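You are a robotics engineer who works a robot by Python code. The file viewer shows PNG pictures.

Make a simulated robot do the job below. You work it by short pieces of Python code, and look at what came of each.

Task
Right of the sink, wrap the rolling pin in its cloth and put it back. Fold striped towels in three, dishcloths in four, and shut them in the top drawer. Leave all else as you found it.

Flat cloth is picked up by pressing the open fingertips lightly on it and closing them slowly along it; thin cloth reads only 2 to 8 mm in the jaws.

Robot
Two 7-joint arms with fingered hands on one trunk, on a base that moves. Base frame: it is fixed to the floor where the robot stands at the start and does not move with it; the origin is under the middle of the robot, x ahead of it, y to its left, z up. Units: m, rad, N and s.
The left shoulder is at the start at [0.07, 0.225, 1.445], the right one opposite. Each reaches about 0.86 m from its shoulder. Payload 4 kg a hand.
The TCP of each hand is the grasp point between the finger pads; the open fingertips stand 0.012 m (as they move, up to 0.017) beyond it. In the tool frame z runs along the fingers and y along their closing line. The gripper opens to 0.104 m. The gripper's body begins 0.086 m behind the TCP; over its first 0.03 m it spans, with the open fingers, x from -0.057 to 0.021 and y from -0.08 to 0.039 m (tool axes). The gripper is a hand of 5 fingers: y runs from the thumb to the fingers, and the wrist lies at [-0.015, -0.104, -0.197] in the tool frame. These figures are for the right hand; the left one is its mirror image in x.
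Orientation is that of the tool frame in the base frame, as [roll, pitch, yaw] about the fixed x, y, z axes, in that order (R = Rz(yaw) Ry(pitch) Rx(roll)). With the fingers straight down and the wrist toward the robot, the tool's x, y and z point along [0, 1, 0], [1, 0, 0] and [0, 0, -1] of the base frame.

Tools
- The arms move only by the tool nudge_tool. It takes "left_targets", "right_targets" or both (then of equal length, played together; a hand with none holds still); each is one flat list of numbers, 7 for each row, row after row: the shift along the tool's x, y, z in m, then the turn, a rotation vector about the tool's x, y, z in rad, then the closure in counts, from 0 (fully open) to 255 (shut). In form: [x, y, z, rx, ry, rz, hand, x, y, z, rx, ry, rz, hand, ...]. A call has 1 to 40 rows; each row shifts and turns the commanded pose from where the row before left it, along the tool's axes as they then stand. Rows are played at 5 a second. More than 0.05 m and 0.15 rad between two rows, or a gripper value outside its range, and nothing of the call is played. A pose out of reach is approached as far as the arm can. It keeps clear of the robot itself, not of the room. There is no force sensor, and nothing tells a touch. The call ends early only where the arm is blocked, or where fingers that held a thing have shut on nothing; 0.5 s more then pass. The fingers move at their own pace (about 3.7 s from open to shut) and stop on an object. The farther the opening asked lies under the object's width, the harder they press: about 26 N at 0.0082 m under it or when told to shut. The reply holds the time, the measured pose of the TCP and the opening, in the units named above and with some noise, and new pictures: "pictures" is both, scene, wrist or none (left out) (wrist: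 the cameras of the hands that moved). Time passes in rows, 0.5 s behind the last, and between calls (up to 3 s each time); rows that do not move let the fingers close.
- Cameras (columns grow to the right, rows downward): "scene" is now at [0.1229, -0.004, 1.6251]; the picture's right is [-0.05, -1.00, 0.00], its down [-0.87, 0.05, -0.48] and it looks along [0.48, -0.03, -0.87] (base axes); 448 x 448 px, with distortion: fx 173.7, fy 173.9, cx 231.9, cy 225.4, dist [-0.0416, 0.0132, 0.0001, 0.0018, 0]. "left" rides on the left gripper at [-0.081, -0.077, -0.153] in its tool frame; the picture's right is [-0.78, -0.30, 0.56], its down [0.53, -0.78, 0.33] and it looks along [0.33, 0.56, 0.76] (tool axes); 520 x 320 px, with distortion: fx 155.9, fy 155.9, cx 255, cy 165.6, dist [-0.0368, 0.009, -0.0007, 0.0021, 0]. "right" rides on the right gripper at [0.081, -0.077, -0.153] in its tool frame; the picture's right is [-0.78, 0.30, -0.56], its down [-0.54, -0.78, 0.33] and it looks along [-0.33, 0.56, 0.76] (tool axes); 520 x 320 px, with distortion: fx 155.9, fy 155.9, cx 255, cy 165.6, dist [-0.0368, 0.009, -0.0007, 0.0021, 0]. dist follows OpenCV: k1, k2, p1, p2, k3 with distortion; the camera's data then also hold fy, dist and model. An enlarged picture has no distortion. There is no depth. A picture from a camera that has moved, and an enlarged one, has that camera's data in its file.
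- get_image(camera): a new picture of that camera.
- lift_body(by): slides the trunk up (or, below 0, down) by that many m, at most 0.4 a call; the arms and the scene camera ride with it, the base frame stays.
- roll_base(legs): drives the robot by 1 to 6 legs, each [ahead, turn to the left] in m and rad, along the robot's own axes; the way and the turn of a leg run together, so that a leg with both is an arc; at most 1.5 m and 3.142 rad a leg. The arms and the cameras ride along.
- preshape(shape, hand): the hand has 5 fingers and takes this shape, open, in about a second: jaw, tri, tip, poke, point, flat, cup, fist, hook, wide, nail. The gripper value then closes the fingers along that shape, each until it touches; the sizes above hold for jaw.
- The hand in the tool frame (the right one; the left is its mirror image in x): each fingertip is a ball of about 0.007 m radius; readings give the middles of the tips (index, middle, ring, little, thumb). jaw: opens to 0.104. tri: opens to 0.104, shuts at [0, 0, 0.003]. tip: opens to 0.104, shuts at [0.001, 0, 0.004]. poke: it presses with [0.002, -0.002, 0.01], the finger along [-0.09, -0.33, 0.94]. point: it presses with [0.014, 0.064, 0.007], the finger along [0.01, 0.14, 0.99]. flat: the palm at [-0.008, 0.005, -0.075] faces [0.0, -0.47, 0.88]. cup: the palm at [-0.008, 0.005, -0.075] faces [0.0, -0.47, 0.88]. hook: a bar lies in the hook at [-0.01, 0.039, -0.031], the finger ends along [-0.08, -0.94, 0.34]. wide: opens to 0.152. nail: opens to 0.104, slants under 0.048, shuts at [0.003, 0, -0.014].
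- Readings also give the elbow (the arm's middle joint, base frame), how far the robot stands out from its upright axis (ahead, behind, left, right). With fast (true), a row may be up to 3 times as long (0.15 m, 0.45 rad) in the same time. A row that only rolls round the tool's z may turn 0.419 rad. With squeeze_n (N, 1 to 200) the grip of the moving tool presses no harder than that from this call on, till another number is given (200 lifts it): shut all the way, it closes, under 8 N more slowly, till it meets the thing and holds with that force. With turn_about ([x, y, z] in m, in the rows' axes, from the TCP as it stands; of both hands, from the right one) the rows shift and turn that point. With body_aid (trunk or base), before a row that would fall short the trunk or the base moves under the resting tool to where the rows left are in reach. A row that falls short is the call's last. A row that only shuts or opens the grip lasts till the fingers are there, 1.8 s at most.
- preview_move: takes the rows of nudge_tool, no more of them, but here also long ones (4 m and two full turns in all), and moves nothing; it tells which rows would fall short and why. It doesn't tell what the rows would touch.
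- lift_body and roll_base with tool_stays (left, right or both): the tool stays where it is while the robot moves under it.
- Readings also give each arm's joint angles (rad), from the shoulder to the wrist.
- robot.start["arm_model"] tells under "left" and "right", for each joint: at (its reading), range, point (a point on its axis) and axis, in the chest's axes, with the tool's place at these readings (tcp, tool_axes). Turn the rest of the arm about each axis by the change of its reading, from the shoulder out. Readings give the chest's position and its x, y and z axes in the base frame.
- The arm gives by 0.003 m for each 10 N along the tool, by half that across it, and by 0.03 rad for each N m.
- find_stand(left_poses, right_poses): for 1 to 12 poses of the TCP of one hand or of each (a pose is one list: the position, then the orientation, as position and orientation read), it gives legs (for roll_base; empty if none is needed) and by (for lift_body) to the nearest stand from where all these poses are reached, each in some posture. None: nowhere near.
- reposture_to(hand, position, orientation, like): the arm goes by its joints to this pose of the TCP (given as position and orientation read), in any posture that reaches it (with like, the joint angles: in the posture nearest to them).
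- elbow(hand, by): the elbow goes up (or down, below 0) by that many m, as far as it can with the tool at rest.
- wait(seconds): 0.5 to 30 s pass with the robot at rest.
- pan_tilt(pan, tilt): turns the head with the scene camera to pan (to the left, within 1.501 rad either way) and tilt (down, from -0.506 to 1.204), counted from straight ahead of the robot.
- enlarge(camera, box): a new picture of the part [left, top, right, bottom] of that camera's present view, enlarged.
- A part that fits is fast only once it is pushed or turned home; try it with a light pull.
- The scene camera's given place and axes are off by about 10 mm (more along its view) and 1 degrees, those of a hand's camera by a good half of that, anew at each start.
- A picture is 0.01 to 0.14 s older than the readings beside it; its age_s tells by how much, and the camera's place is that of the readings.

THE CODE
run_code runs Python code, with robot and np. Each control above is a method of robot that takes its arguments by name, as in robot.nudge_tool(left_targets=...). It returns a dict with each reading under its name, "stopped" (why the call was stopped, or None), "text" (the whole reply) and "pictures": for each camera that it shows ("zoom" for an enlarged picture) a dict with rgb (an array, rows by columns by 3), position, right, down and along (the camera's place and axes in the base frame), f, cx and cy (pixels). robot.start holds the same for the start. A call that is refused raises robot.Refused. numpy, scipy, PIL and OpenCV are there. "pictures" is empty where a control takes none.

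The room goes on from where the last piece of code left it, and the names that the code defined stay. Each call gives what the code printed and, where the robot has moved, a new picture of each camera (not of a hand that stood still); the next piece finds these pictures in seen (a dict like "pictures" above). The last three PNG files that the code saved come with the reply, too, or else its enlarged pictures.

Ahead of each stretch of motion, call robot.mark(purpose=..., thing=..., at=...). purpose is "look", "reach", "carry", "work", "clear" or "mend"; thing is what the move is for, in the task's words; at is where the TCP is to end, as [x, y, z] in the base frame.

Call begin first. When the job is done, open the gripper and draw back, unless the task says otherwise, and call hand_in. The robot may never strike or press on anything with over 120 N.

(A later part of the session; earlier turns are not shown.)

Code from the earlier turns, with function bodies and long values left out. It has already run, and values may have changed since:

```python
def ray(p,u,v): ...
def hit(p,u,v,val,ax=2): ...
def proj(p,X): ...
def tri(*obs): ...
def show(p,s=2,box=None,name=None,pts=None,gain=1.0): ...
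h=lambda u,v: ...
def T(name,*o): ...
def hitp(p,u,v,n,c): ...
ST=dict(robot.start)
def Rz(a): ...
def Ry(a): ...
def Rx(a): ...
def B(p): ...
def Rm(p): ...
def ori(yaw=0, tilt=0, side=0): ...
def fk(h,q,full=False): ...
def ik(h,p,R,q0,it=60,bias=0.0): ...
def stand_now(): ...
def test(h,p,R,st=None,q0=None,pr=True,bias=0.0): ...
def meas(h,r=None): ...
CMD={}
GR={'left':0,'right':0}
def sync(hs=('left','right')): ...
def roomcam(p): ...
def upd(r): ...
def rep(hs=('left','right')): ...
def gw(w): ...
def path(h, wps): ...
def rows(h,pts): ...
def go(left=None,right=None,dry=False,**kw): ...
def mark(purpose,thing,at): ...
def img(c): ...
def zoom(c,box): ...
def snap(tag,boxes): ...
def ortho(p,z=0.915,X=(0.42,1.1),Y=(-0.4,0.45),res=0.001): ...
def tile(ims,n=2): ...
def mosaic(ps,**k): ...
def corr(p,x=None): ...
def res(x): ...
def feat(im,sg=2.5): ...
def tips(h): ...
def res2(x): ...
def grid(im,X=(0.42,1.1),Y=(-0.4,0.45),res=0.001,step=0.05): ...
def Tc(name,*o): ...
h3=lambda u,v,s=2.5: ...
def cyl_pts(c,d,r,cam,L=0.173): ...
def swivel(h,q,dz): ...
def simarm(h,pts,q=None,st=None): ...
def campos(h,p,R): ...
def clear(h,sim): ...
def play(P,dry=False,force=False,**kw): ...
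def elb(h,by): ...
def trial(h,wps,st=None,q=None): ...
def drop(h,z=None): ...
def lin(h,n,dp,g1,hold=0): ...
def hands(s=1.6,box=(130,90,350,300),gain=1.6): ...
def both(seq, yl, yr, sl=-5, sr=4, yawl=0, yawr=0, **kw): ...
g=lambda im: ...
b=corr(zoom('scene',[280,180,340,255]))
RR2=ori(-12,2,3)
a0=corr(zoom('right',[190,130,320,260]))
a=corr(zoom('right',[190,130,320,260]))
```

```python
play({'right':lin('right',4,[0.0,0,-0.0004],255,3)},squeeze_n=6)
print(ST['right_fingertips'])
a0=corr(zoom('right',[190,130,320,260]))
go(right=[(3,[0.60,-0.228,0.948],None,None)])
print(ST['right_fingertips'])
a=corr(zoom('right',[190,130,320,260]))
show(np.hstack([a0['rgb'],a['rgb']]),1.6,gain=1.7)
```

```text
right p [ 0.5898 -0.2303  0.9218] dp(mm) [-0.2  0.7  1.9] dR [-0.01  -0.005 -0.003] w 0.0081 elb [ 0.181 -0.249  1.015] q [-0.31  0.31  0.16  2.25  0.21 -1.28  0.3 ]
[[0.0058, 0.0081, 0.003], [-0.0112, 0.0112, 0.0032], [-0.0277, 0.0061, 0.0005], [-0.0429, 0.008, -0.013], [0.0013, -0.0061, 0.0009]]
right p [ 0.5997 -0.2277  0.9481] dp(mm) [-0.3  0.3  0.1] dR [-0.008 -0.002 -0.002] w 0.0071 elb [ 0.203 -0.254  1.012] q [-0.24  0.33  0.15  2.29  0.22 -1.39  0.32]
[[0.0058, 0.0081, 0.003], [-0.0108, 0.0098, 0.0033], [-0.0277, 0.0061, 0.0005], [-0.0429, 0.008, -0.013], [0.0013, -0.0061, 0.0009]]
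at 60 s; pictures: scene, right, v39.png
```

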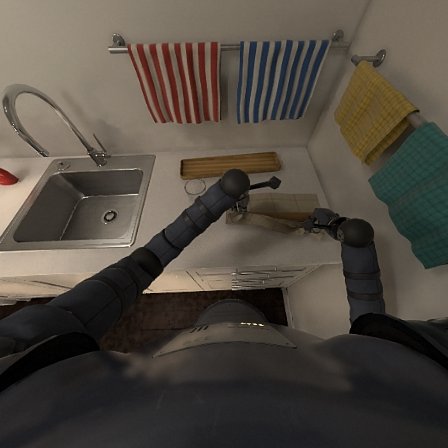

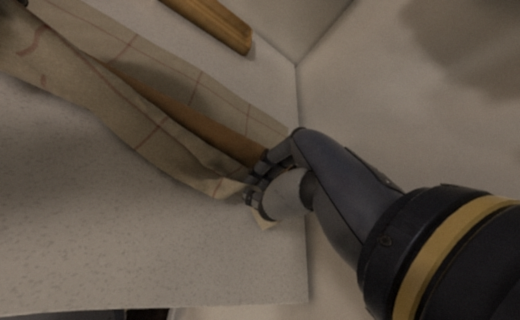

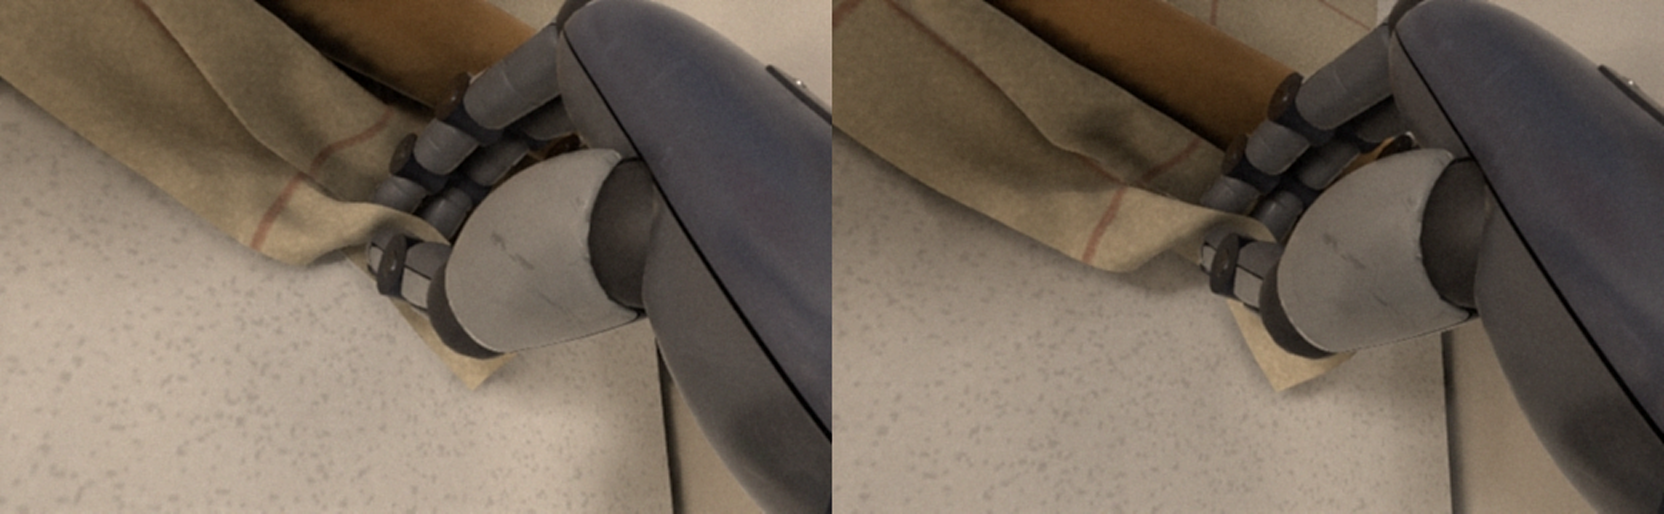

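```python
mark('work','cloth',[0.70,-0.248,0.966])
WR=[(3,[0.635,-0.24,0.974],ori(-10,-3,-2),None),(3,[0.675,-0.248,0.974],ori(-9,-10,-4),None),(4,[0.705,-0.248,0.965],ori(-8,-18,-4),None)]
WL=[(6,None,None,None),(4,[0.705,0.01,0.965],ori(0,-18,-7),None)]
go(left=WL,right=WR,dry=True)
```

```text
left wall 0.355 rail 0.289 ikerr 0.000 end elbow [0.4807 0.277  1.0802] q [ 0.72 -0.05 -0.83  1.46  0.32 -1.67  0.93] min|q6| 1.67
right wall 0.023 rail -0.002 ikerr 0.000 end elbow [ 0.3905 -0.2747  1.0473] q [ 0.39  0.41 -0.06  1.74  0.32 -1.78  0.2 ] min|q6| 1.44
cam gap 0.09901766342160614
left rows 10 step 0.011 turn 0.036
right rows 10 step 0.020 turn 0.054
every row is in reach
at 60 s; pictures: scene
```

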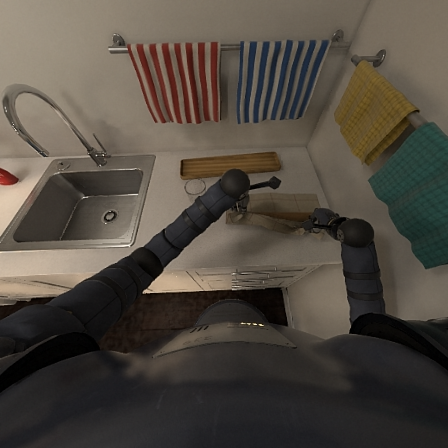

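```python
WR=[(3,[0.635,-0.24,0.974],ori(-10,-3,-4),None),(3,[0.675,-0.247,0.974],ori(-9,-10,-7),None),(4,[0.705,-0.247,0.965],ori(-8,-18,-7),None)]
go(left=WL,right=WR)
hands();zs=corr(zoom('scene',[200,160,330,270]));show(zs,2,gain=1.4)
```

```text
left p [0.7043 0.0095 0.9648] dp(mm) [-0.7 -0.5 -0.2] dR [ 0.     0.003 -0.004] w 0.0 elb [0.488 0.285 1.087] q [ 0.75 -0.02 -0.88  1.46  0.37 -1.66  0.97]
right p [ 0.7047 -0.2464  0.9654] dp(mm) [-0.3  0.6  0.4] dR [-0.005 -0.004 -0.004] w 0.0071 elb [ 0.392 -0.271  1.047] q [ 0.39  0.4  -0.09  1.75  0.26 -1.79  0.19]
at 63 s; pictures: scene, right, left, v40.png, v41.png
```

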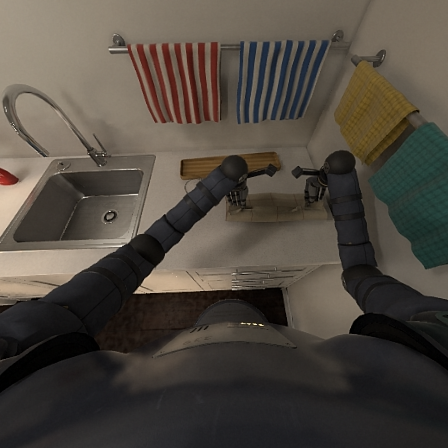

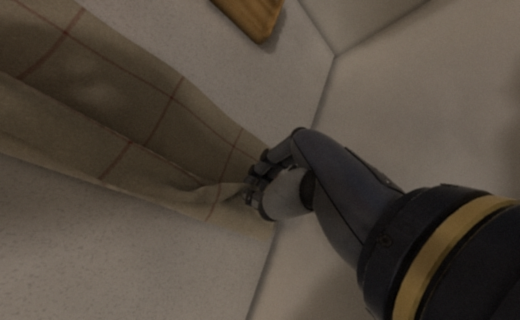

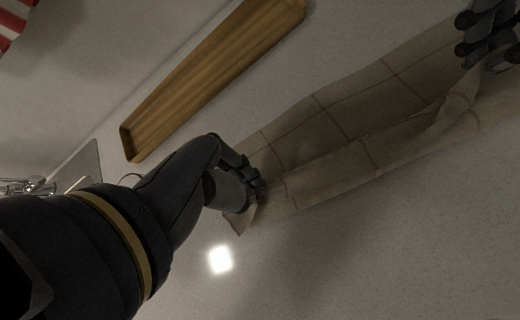

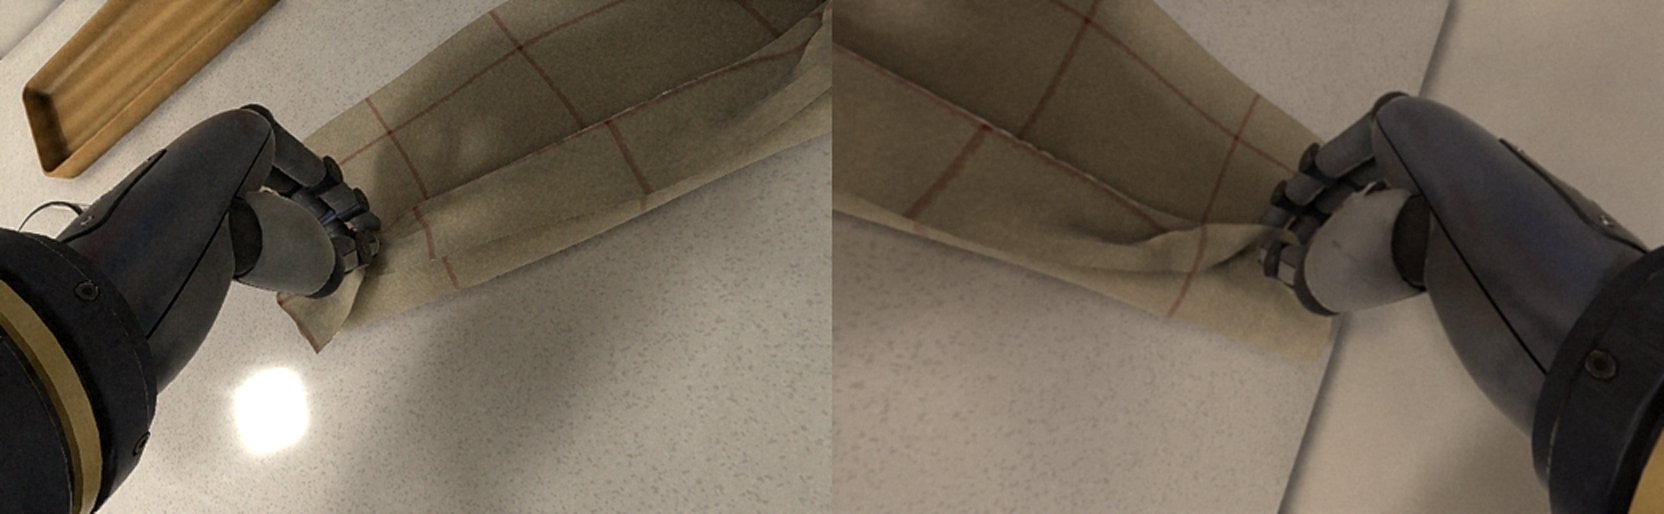

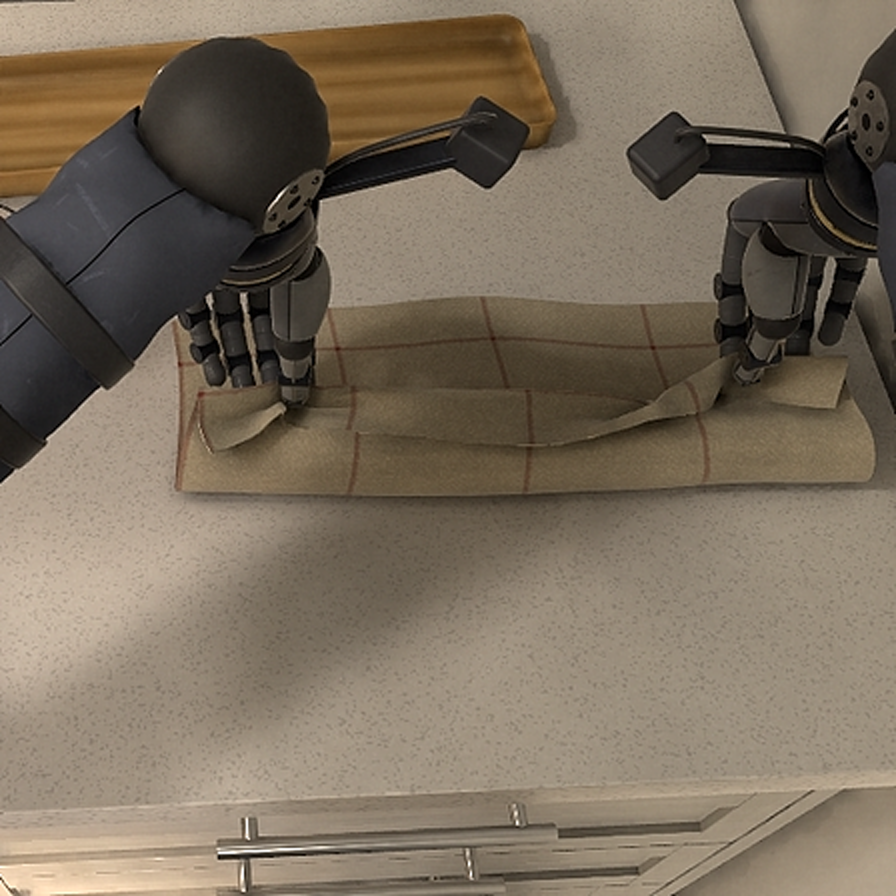

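```python
mark('work','cloth',[0.737,-0.247,0.934])
go(left=[(2,[0.724,0.01,0.955],ori(0,-20,-7),None),(3,[0.737,0.01,0.934],ori(0,-22,-7),None)],
   right=[(2,[0.724,-0.247,0.955],ori(-8,-20,-7),None),(3,[0.737,-0.247,0.934],ori(-8,-22,-7),None)])
a=corr(zoom('scene',[200,160,330,270]))
mark('clear','cloth',[0.76,-0.23,0.985])
go(left=[(4,[0.743,0.01,0.934],None,gw(0.02)),(4,[0.765,0.008,0.98],None,None)],
   right=[(4,[0.743,-0.247,0.934],None,gw(0.022)),(4,[0.765,-0.235,0.98],None,None)])
hands();zs=corr(zoom('scene',[200,160,330,270]));show(np.hstack([a['rgb'],zs['rgb']]),2,gain=1.4)
```

```text
left p [0.7369 0.0098 0.9341] dp(mm) [-0.1 -0.2  0.1] dR [-0.004 -0.005 -0.004] w 0.0 elb [0.511 0.284 1.114] q [ 0.86 -0.02 -0.97  1.21  0.53 -1.5   0.96]
right p [ 0.7364 -0.2468  0.9345] dp(mm) [-0.6  0.2  0.5] dR [-0.001 -0.007 -0.005] w 0.0071 elb [ 0.42  -0.26   1.058] q [ 0.49  0.37 -0.13  1.51  0.25 -1.71  0.16]
left p [0.7647 0.0081 0.9793] dp(mm) [-0.3  0.1 -0.7] dR [-0.002 -0.005 -0.005] w 0.0195 elb [0.542 0.285 1.158] q [ 1.03 -0.02 -1.04  1.13  0.69 -1.5   0.97]
right p [ 0.7645 -0.2345  0.981 ] dp(mm) [-0.5  0.5  1. ] dR [-0.002 -0.007 -0.004] w 0.0205 elb [ 0.457 -0.251  1.08 ] q [ 0.64  0.34 -0.16  1.45  0.24 -1.8   0.16]
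at 67 s; pictures: scene, right, left, v42.png, v43.png
```

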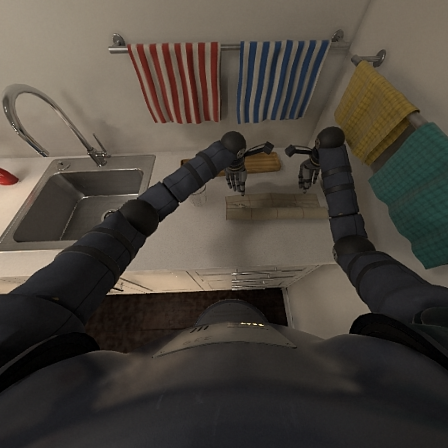

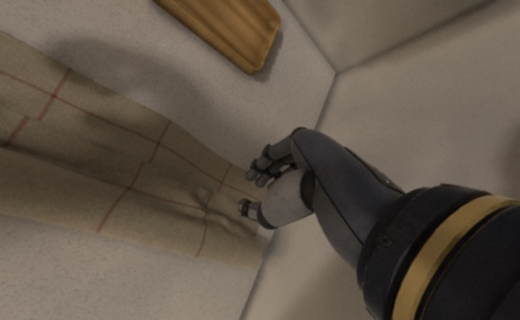

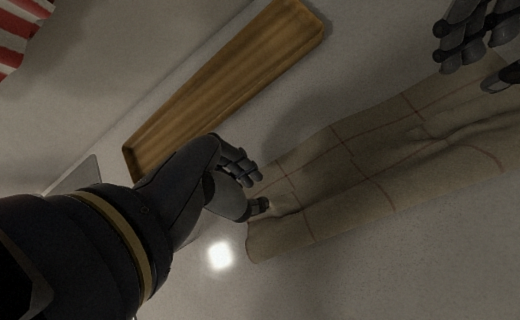

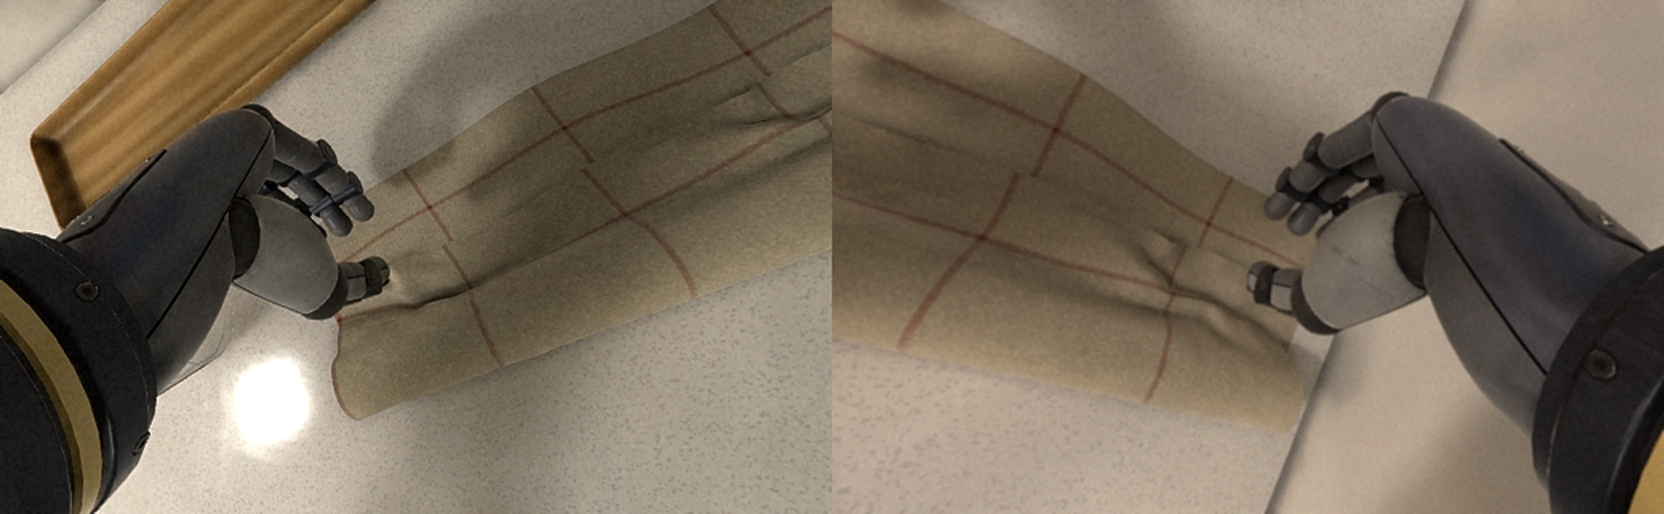

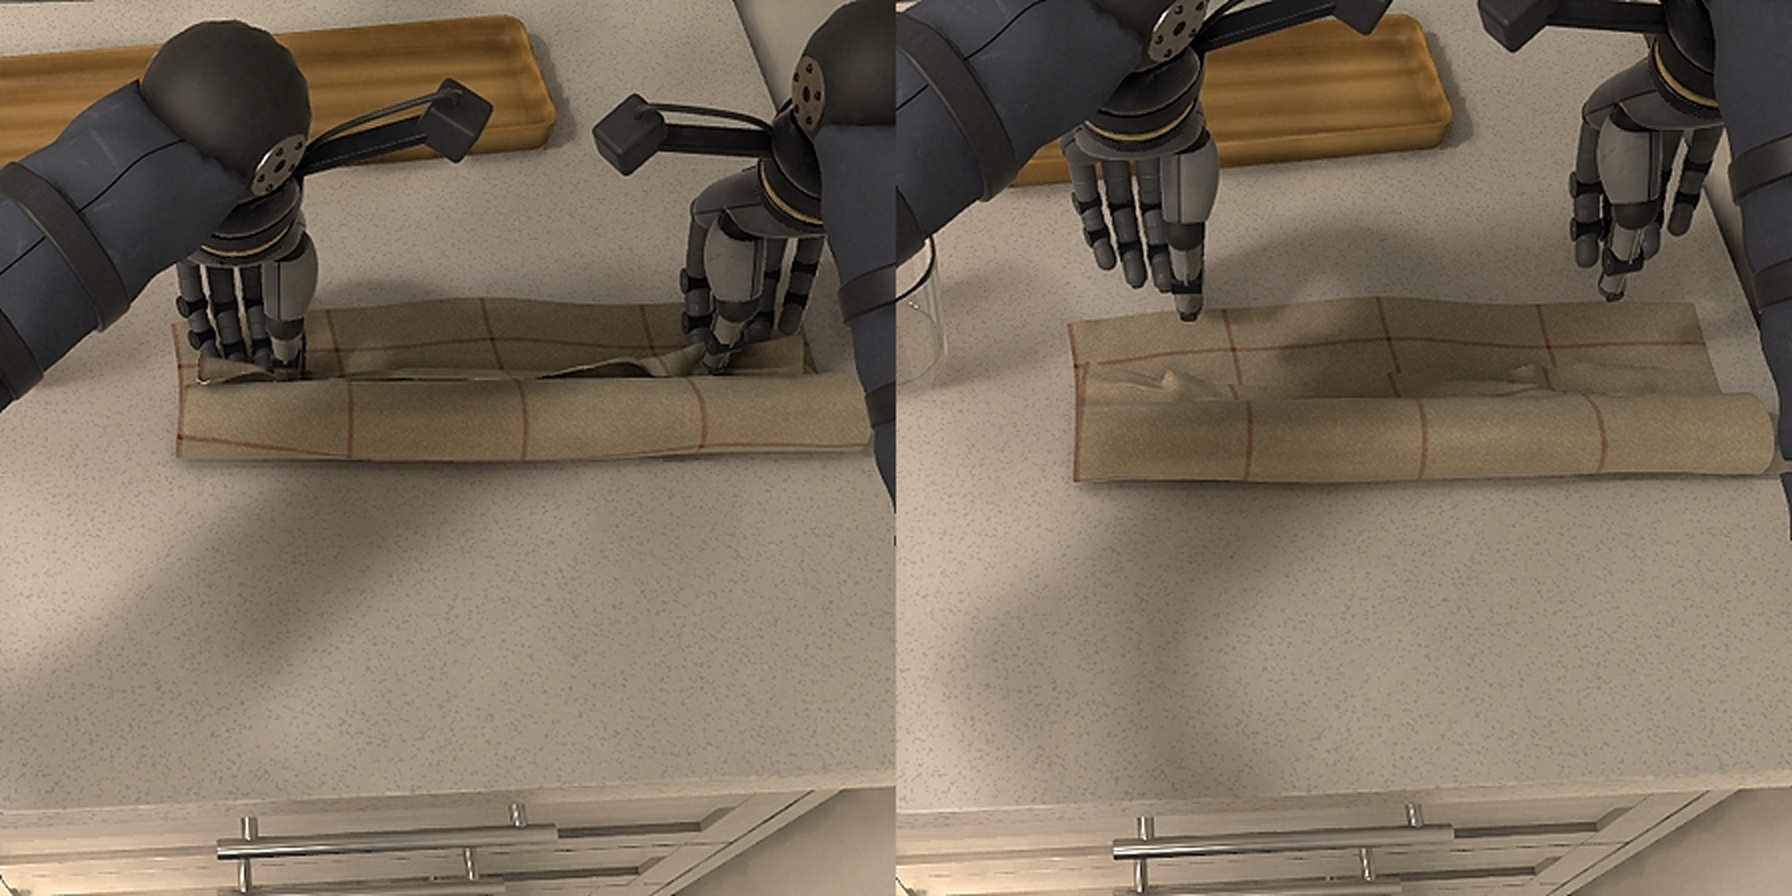

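```python
WL=[(4,[0.69,0.06,1.03],ori(0,-10,-5),None),(7,[0.62,0.29,1.05],ori(0,20,0),gw(0.04))]
WR=[(5,[0.70,-0.18,0.995],ori(-4,0,-3),None),(6,[0.625,-0.105,0.975],ori(0,26,0),None)]
go(left=WL,right=WR,dry=True)
mark('reach','rolling pin in its cloth',[0.61,-0.105,0.89])
go(left=WL,right=WR)
upd(robot.preshape(shape='flat',hand='right'));GR['right']=0
print(ST['right_fingertips'],ST['right_width']);rep(['right'])
a=corr(img('right'));b=corr(img('left'));zs=corr(zoom('scene',[200,160,330,270]))
show(np.hstack([b['rgb'],a['rgb']]),1.6,gain=1.6);show(grid(ortho(zs,z=0.934,X=(0.48,0.9),Y=(-0.37,0.13)),X=(0.48,0.9),Y=(-0.37,0.13)),2)
```

```text
left wall 0.357 rail 0.290 ikerr 0.006 end elbow [0.3504 0.5977 1.1974] q [ 0.61  1.13 -1.12  2.51  0.03 -1.36  1.38] min|q6| 1.36
right wall 0.051 rail 0.016 ikerr 0.000 end elbow [ 0.1669 -0.2207  1.011 ] q [-0.34  0.25 -0.22  2.35 -0.24 -0.92  0.42] min|q6| 0.92
cam gap 0.08513750810931403
left rows 11 step 0.046 turn 0.101
right rows 11 step 0.024 turn 0.104
left hand would fall short: row 11 (row 11: joint 4 at its end (1 is at the shoulder); short by 0.01 m and 0.017 rad; the last pose is in reach with the trunk moved by 0.05 m; with body_aid the robot looks for a place from which the rows are in reach)
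left wall 0.357 rail 0.290 ikerr 0.006 end elbow [0.3504 0.5977 1.1974] q [ 0.61  1.13 -1.12  2.51  0.03 -1.36  1.38] min|q6| 1.36
Traceback (most recent call last):
  File "code42", line 6, in <module>
    go(left=WL,right=WR)
    ~~^^^^^^^^^^^^^^^^^^
  File "code21", line 27, in play
    if bad and not(dry or force): raise RuntimeError('clearance')
                                  ^^^^^^^^^^^^^^^^^^^^^^^^^^^^^^^
RuntimeError: clearance
at 67 s; pictures: scene
```

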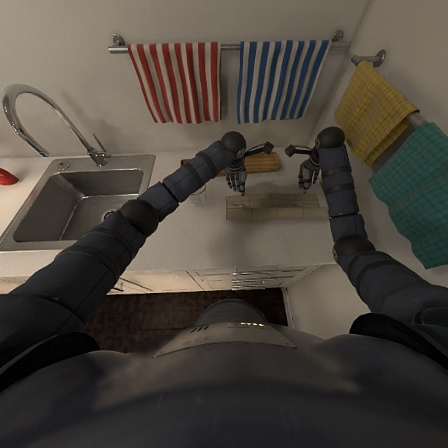

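```python
WL=[(4,[0.70,0.06,1.03],ori(0,-10,-5),None),(7,[0.655,0.27,1.05],ori(0,10,0),gw(0.04))]
go(left=WL,right=WR)
upd(robot.preshape(shape='flat',hand='right'));GR['right']=0
print(ST['right_fingertips'],ST['right_width']);rep(['right'])
a=corr(img('right'));b=corr(img('left'));zs=corr(zoom('scene',[200,160,330,270]))
show(np.hstack([b['rgb'],a['rgb']]),1.6,gain=1.6);show(grid(ortho(zs,z=0.934,X=(0.48,0.9),Y=(-0.37,0.13)),X=(0.48,0.9),Y=(-0.37,0.13)),2)
```

```text
left p [0.6551 0.2705 1.0496] dp(mm) [ 0.1  0.5 -0.4] dR [-0.    -0.002 -0.002] w 0.0378 elb [0.396 0.567 1.175] q [ 0.72  0.96 -1.    2.36  0.36 -1.45  1.19]
right p [ 0.6241 -0.1042  0.9748] dp(mm) [-0.9  0.8 -0.2] dR [-0.008 -0.005 -0.002] w 0.0205 elb [ 0.165 -0.221  1.012] q [-0.35  0.25 -0.23  2.34 -0.27 -0.91  0.43]
[[0.0112, 0.0906, -0.0188], [-0.0107, 0.1056, -0.0177], [-0.033, 0.0963, -0.0214], [-0.0551, 0.069, -0.0295], [0.0462, 0.0536, -0.0452]] 0.0961
right p [ 0.6243 -0.1044  0.9749] dp(mm) [-0.7  0.6 -0.1] dR [-0.008 -0.004 -0.002] w 0.0961 elb [ 0.166 -0.22   1.012] q [-0.35  0.25 -0.23  2.34 -0.26 -0.91  0.43]
at 70 s; pictures: scene, right, left, v44.png, v45.png
```

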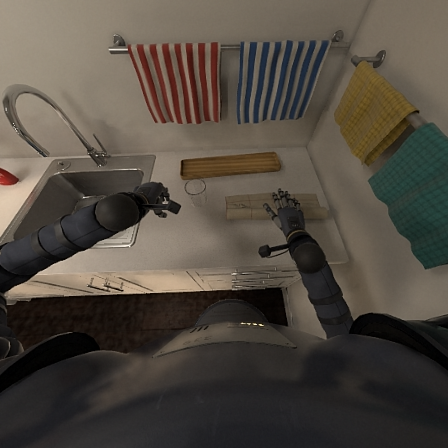

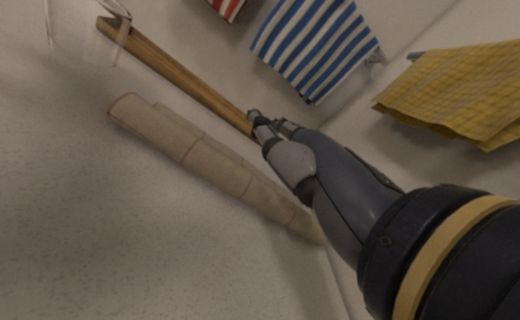

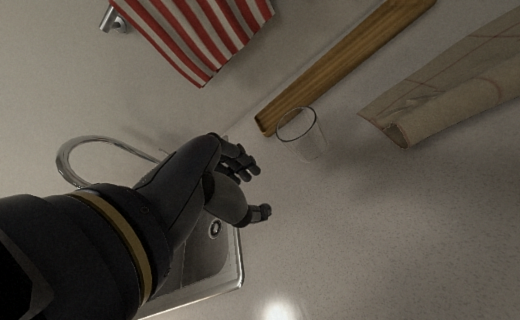

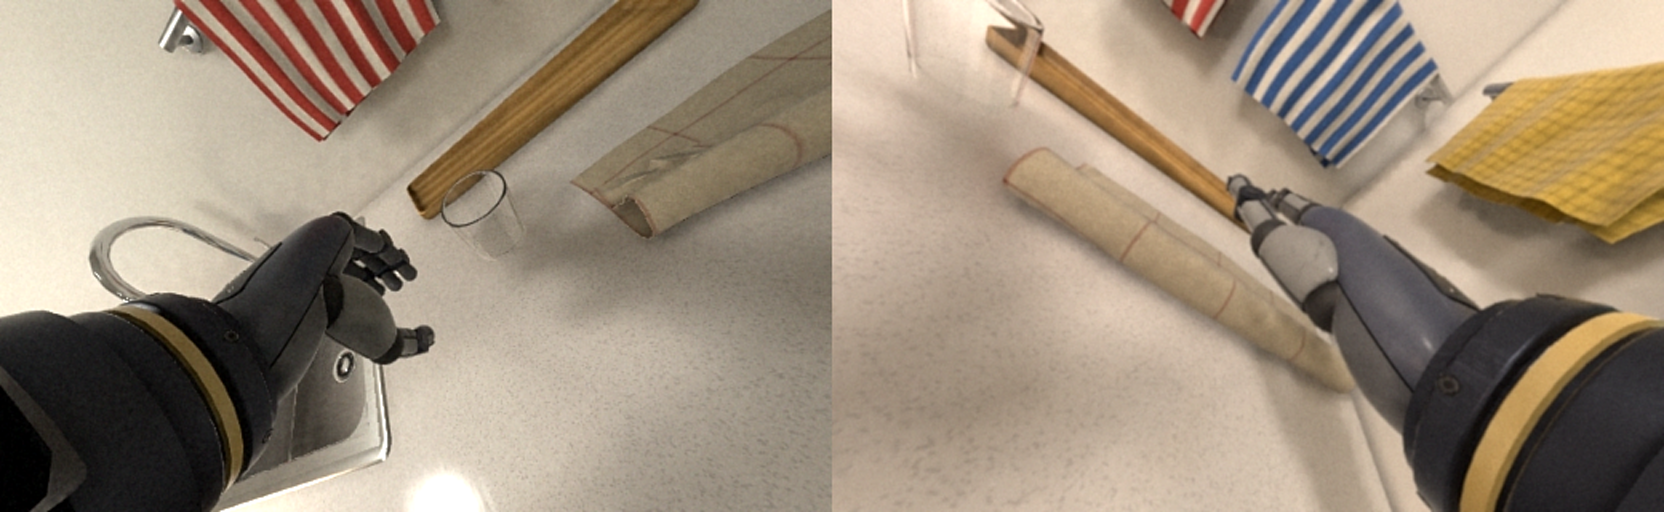

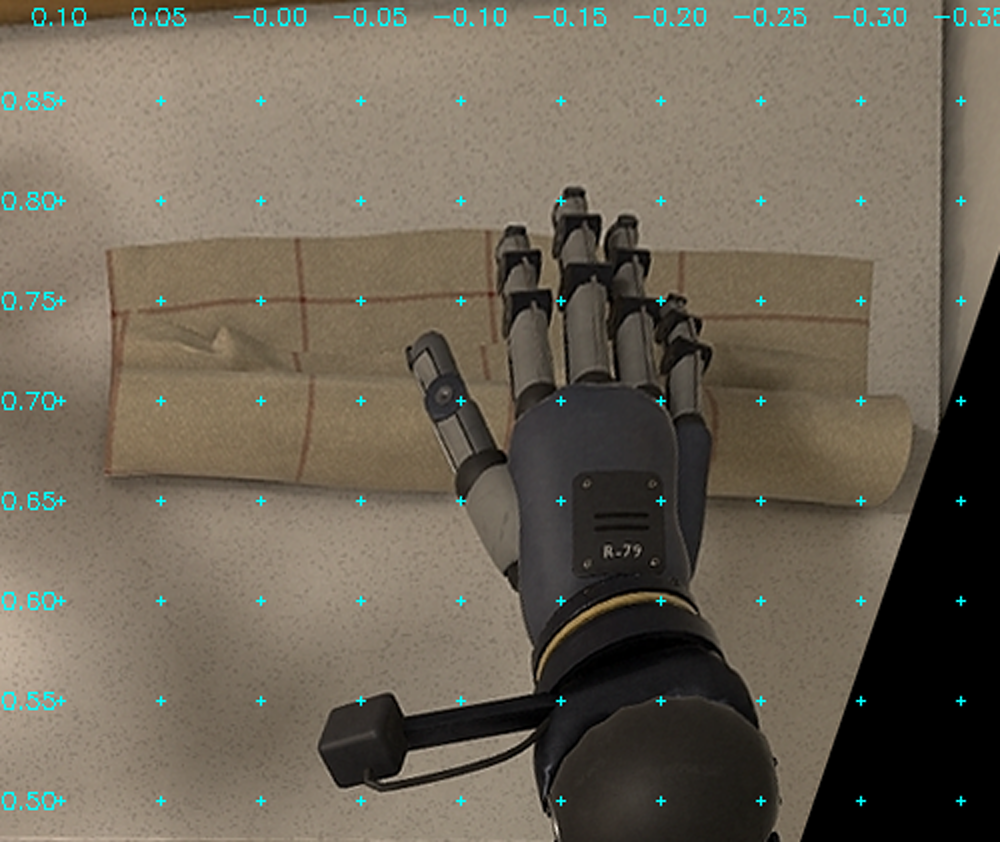

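```python
Rf=ori(0,34,0)
mark('work','rolling pin in its cloth',[0.85,-0.105,0.886])
go(right=[(4,[0.625,-0.105,0.915],Rf,None),(3,[0.625,-0.105,0.891],None,None)])
print(tips('right'))
def look_roll():
    zs=corr(zoom('scene',[200,160,330,270]));b=corr(zoom('left',[350,20,520,170]));a=corr(zoom('right',[100,60,360,260]))
    show(np.hstack([b['rgb'],a['rgb']]),1.6,gain=1.7);show(grid(ortho(zs,z=0.934,X=(0.55,0.95),Y=(-0.37,0.13)),X=(0.55,0.95),Y=(-0.37,0.13)),2)
look_roll()
```

```text
right p [ 0.6249 -0.1046  0.8902] dp(mm) [-0.1  0.4 -0.8] dR [-0.003 -0.005 -0.004] w 0.0 elb [ 0.131 -0.21   1.02 ] q [-0.46  0.21 -0.23  2.05 -0.68 -0.43  0.81]
[[ 0.6902 -0.0935  0.9642]
 [ 0.7027 -0.1161  0.9658]
 [ 0.6918 -0.1368  0.9602]
 [ 0.6651 -0.1595  0.9637]
 [ 0.6463 -0.0631  0.9603]]
at 72 s; pictures: scene, right, v46.png, v47.png
```

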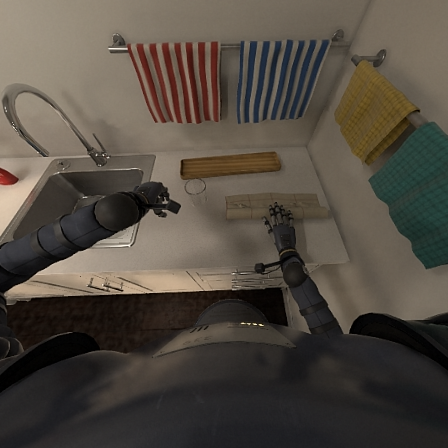

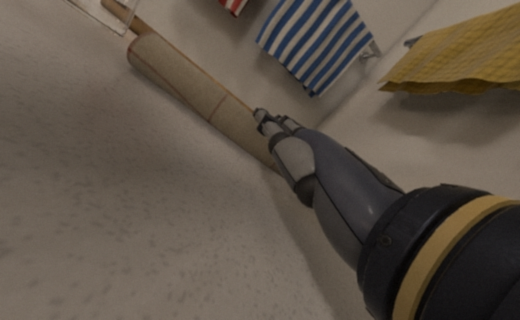

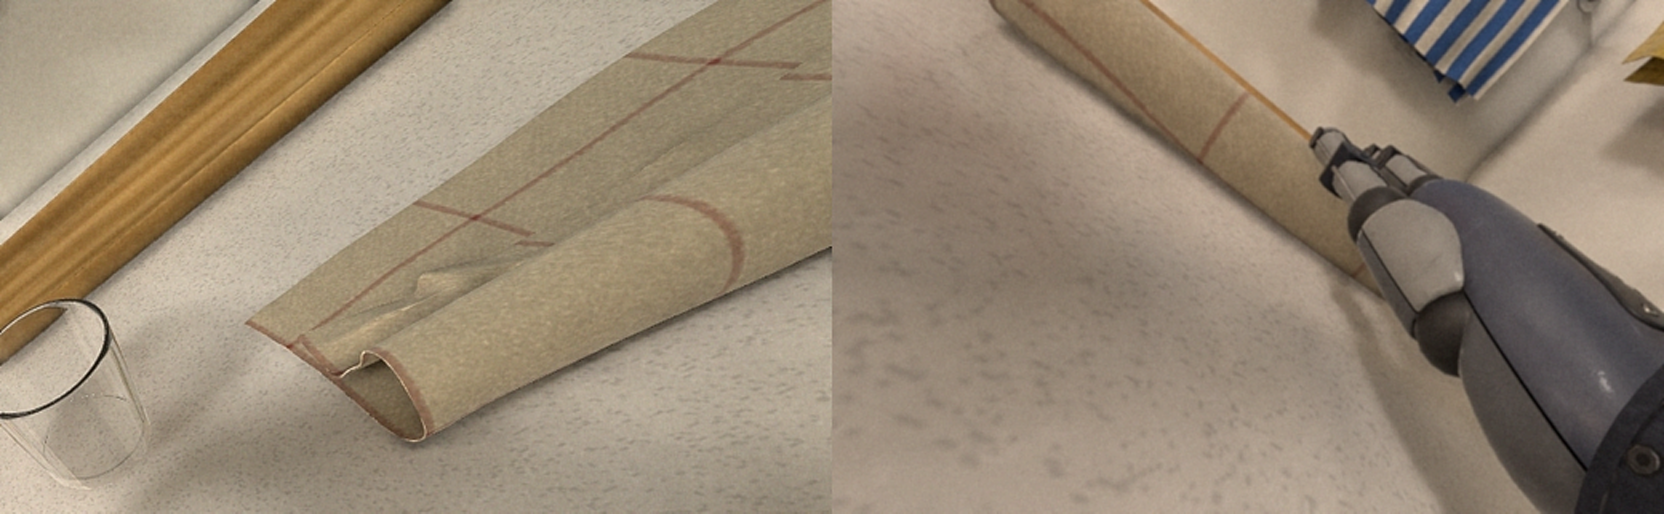

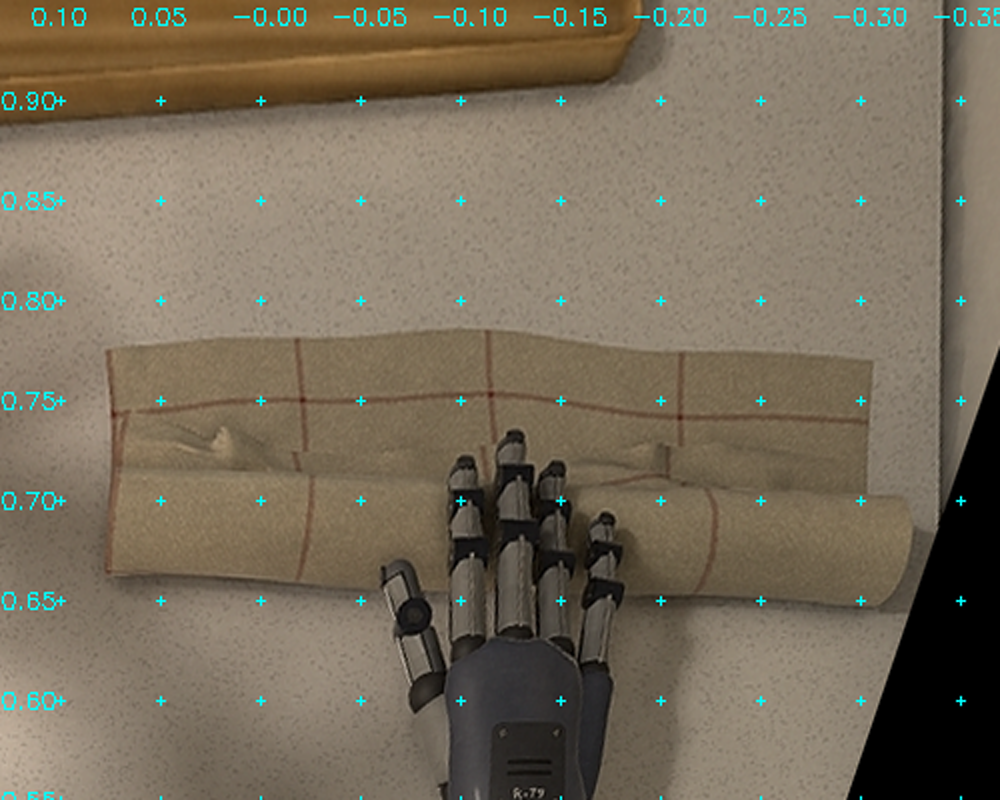

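```python
go(right=[(1,[0.627,-0.105,0.888],None,None),(7,[0.705,-0.106,0.886],None,None)])
print(tips('right'));look_roll()
```

```text
right p [ 0.7047 -0.1043  0.8888] dp(mm) [-0.3  1.7  2.8] dR [ 0.003 -0.012 -0.002] w 0.0 elb [ 0.212 -0.216  1.   ] q [-0.2   0.24 -0.27  1.87 -0.55 -0.48  0.77]
[[ 0.7694 -0.0935  0.9633]
 [ 0.782  -0.1162  0.9649]
 [ 0.771  -0.1382  0.9636]
 [ 0.7454 -0.1596  0.9608]
 [ 0.7253 -0.0657  0.9606]]
at 74 s; pictures: scene, right, v48.png, v49.png
```

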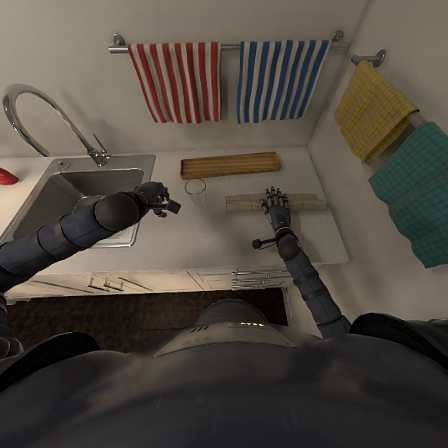

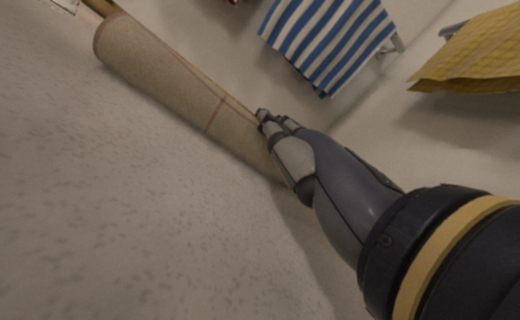

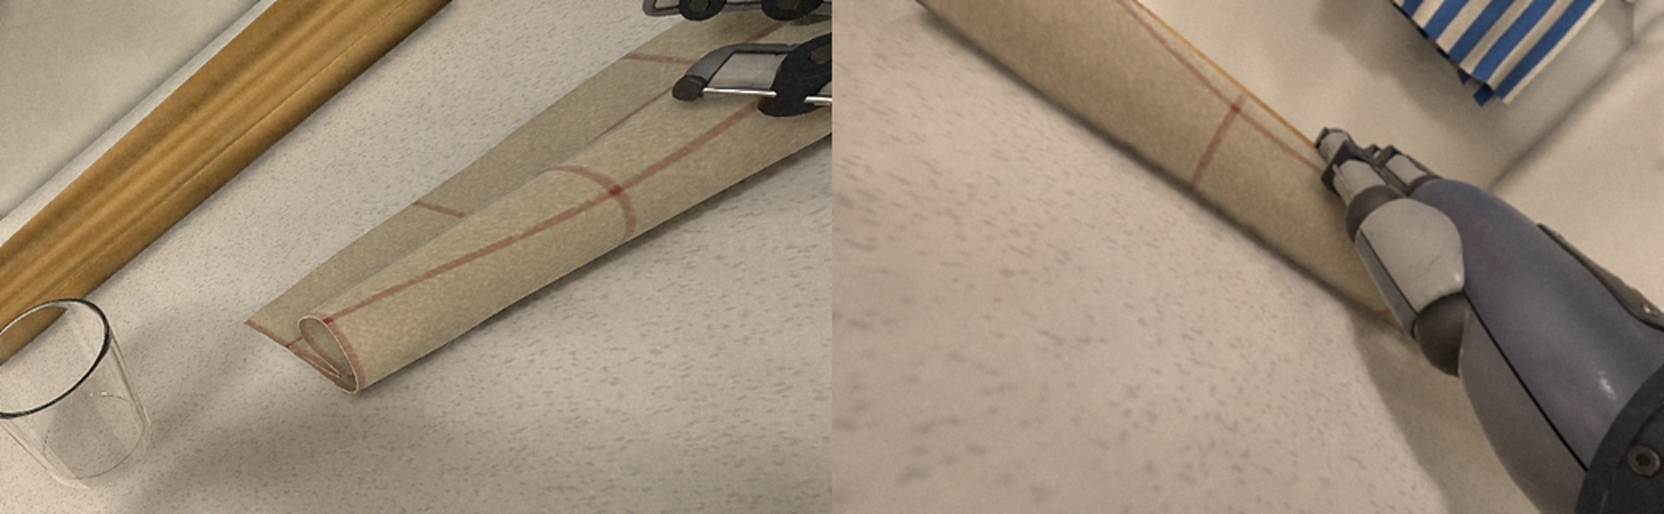

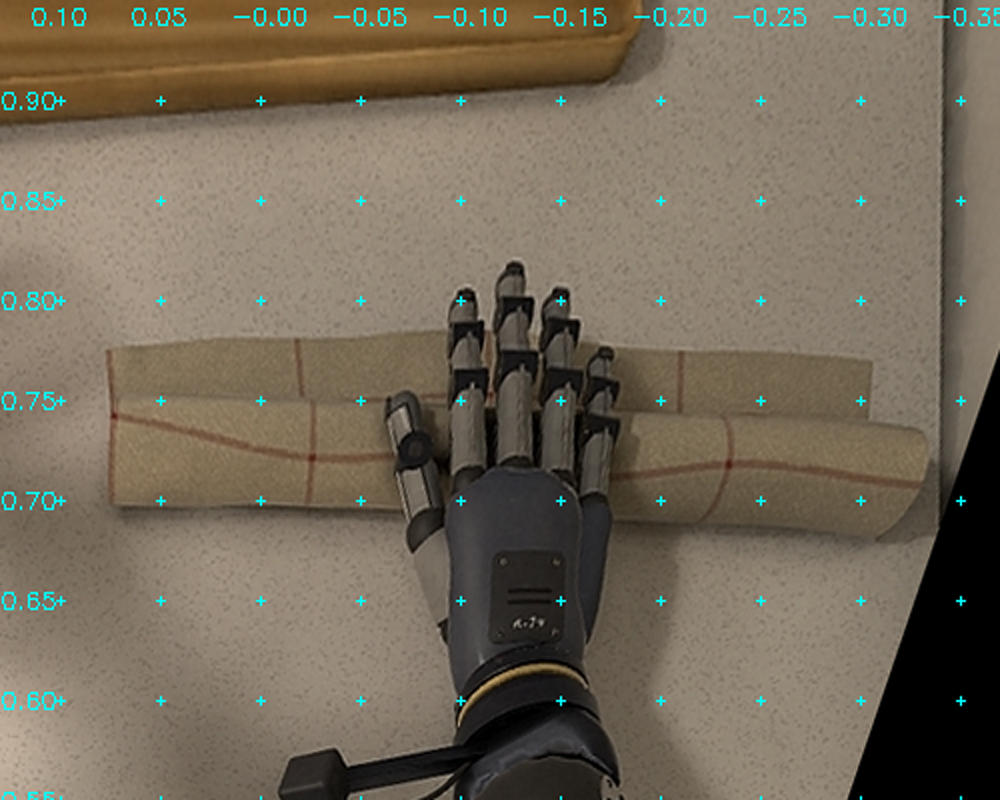

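```python
go(right=[(7,[0.79,-0.107,0.886],None,None)])
look_roll()
```

```text
right p [ 0.7899 -0.1058  0.8958] dp(mm) [-0.1  1.2  9.8] dR [ 0.011 -0.009 -0.001] w 0.0 elb [ 0.297 -0.216  0.999] q [ 0.07  0.24 -0.31  1.64 -0.43 -0.5   0.73]
at 76 s; pictures: scene, right, v50.png, v51.png
```

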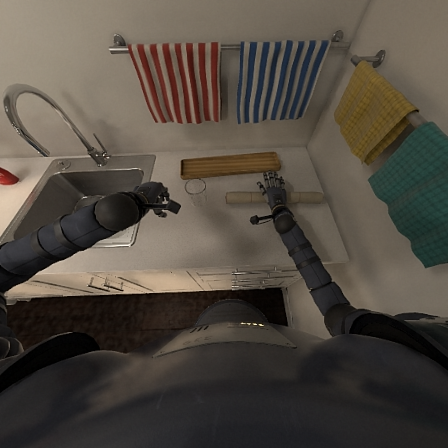

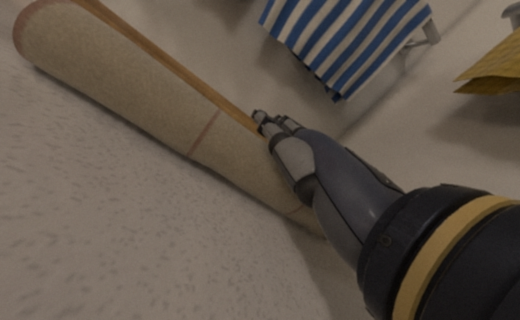

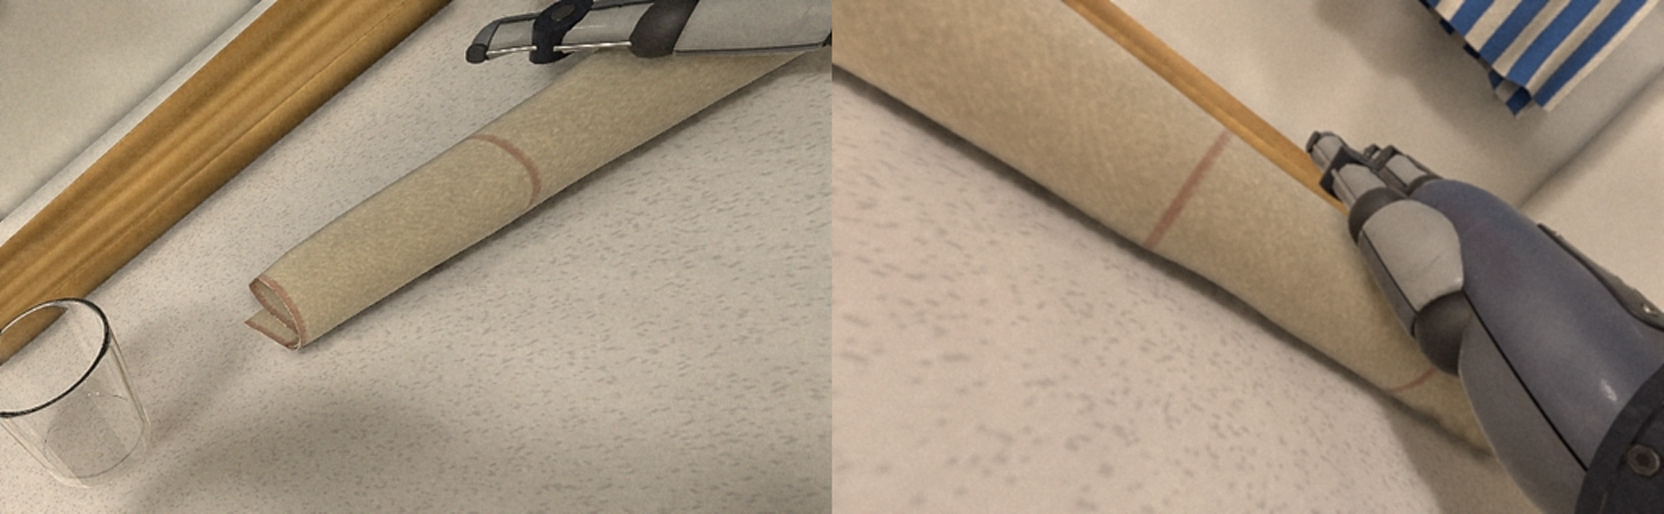

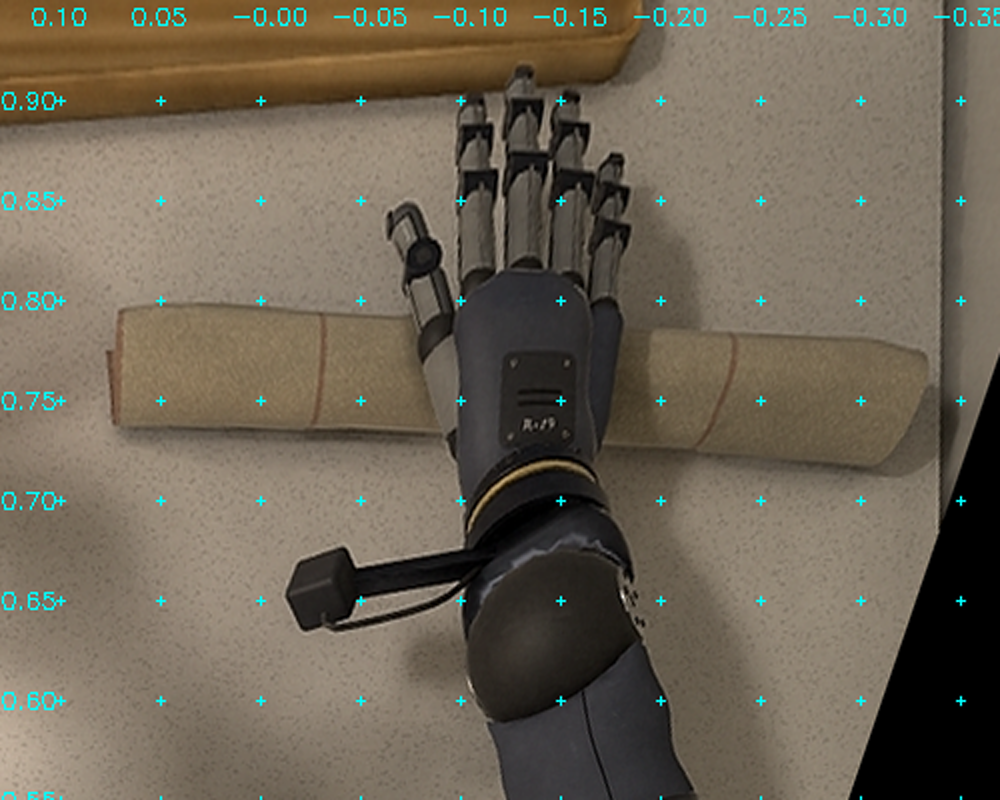

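```python
go(right=[(1,[0.792,-0.107,0.893],None,None),(5,[0.835,-0.108,0.895],None,None)])
d=meas('right')[0][2]-CMD['right'][0][2]
go(right=[(5,[0.878,-0.109,0.895+max(0,d-0.003)],None,None)])
look_roll()
```

```text
right p [ 0.8351 -0.1084  0.8998] dp(mm) [ 0.1 -0.4  4.8] dR [ 0.006 -0.002 -0.002] w 0.0 elb [ 0.343 -0.216  1.009] q [ 0.21  0.24 -0.35  1.5  -0.39 -0.49  0.74]
right p [ 0.8782 -0.1098  0.9005] dp(mm) [ 0.2 -0.8  3.7] dR [ 0.001  0.004 -0.001] w 0.0 elb [ 0.383 -0.207  1.022] q [ 0.34  0.22 -0.36  1.32 -0.36 -0.45  0.72]
at 79 s; pictures: scene, right, v52.png, v53.png
```

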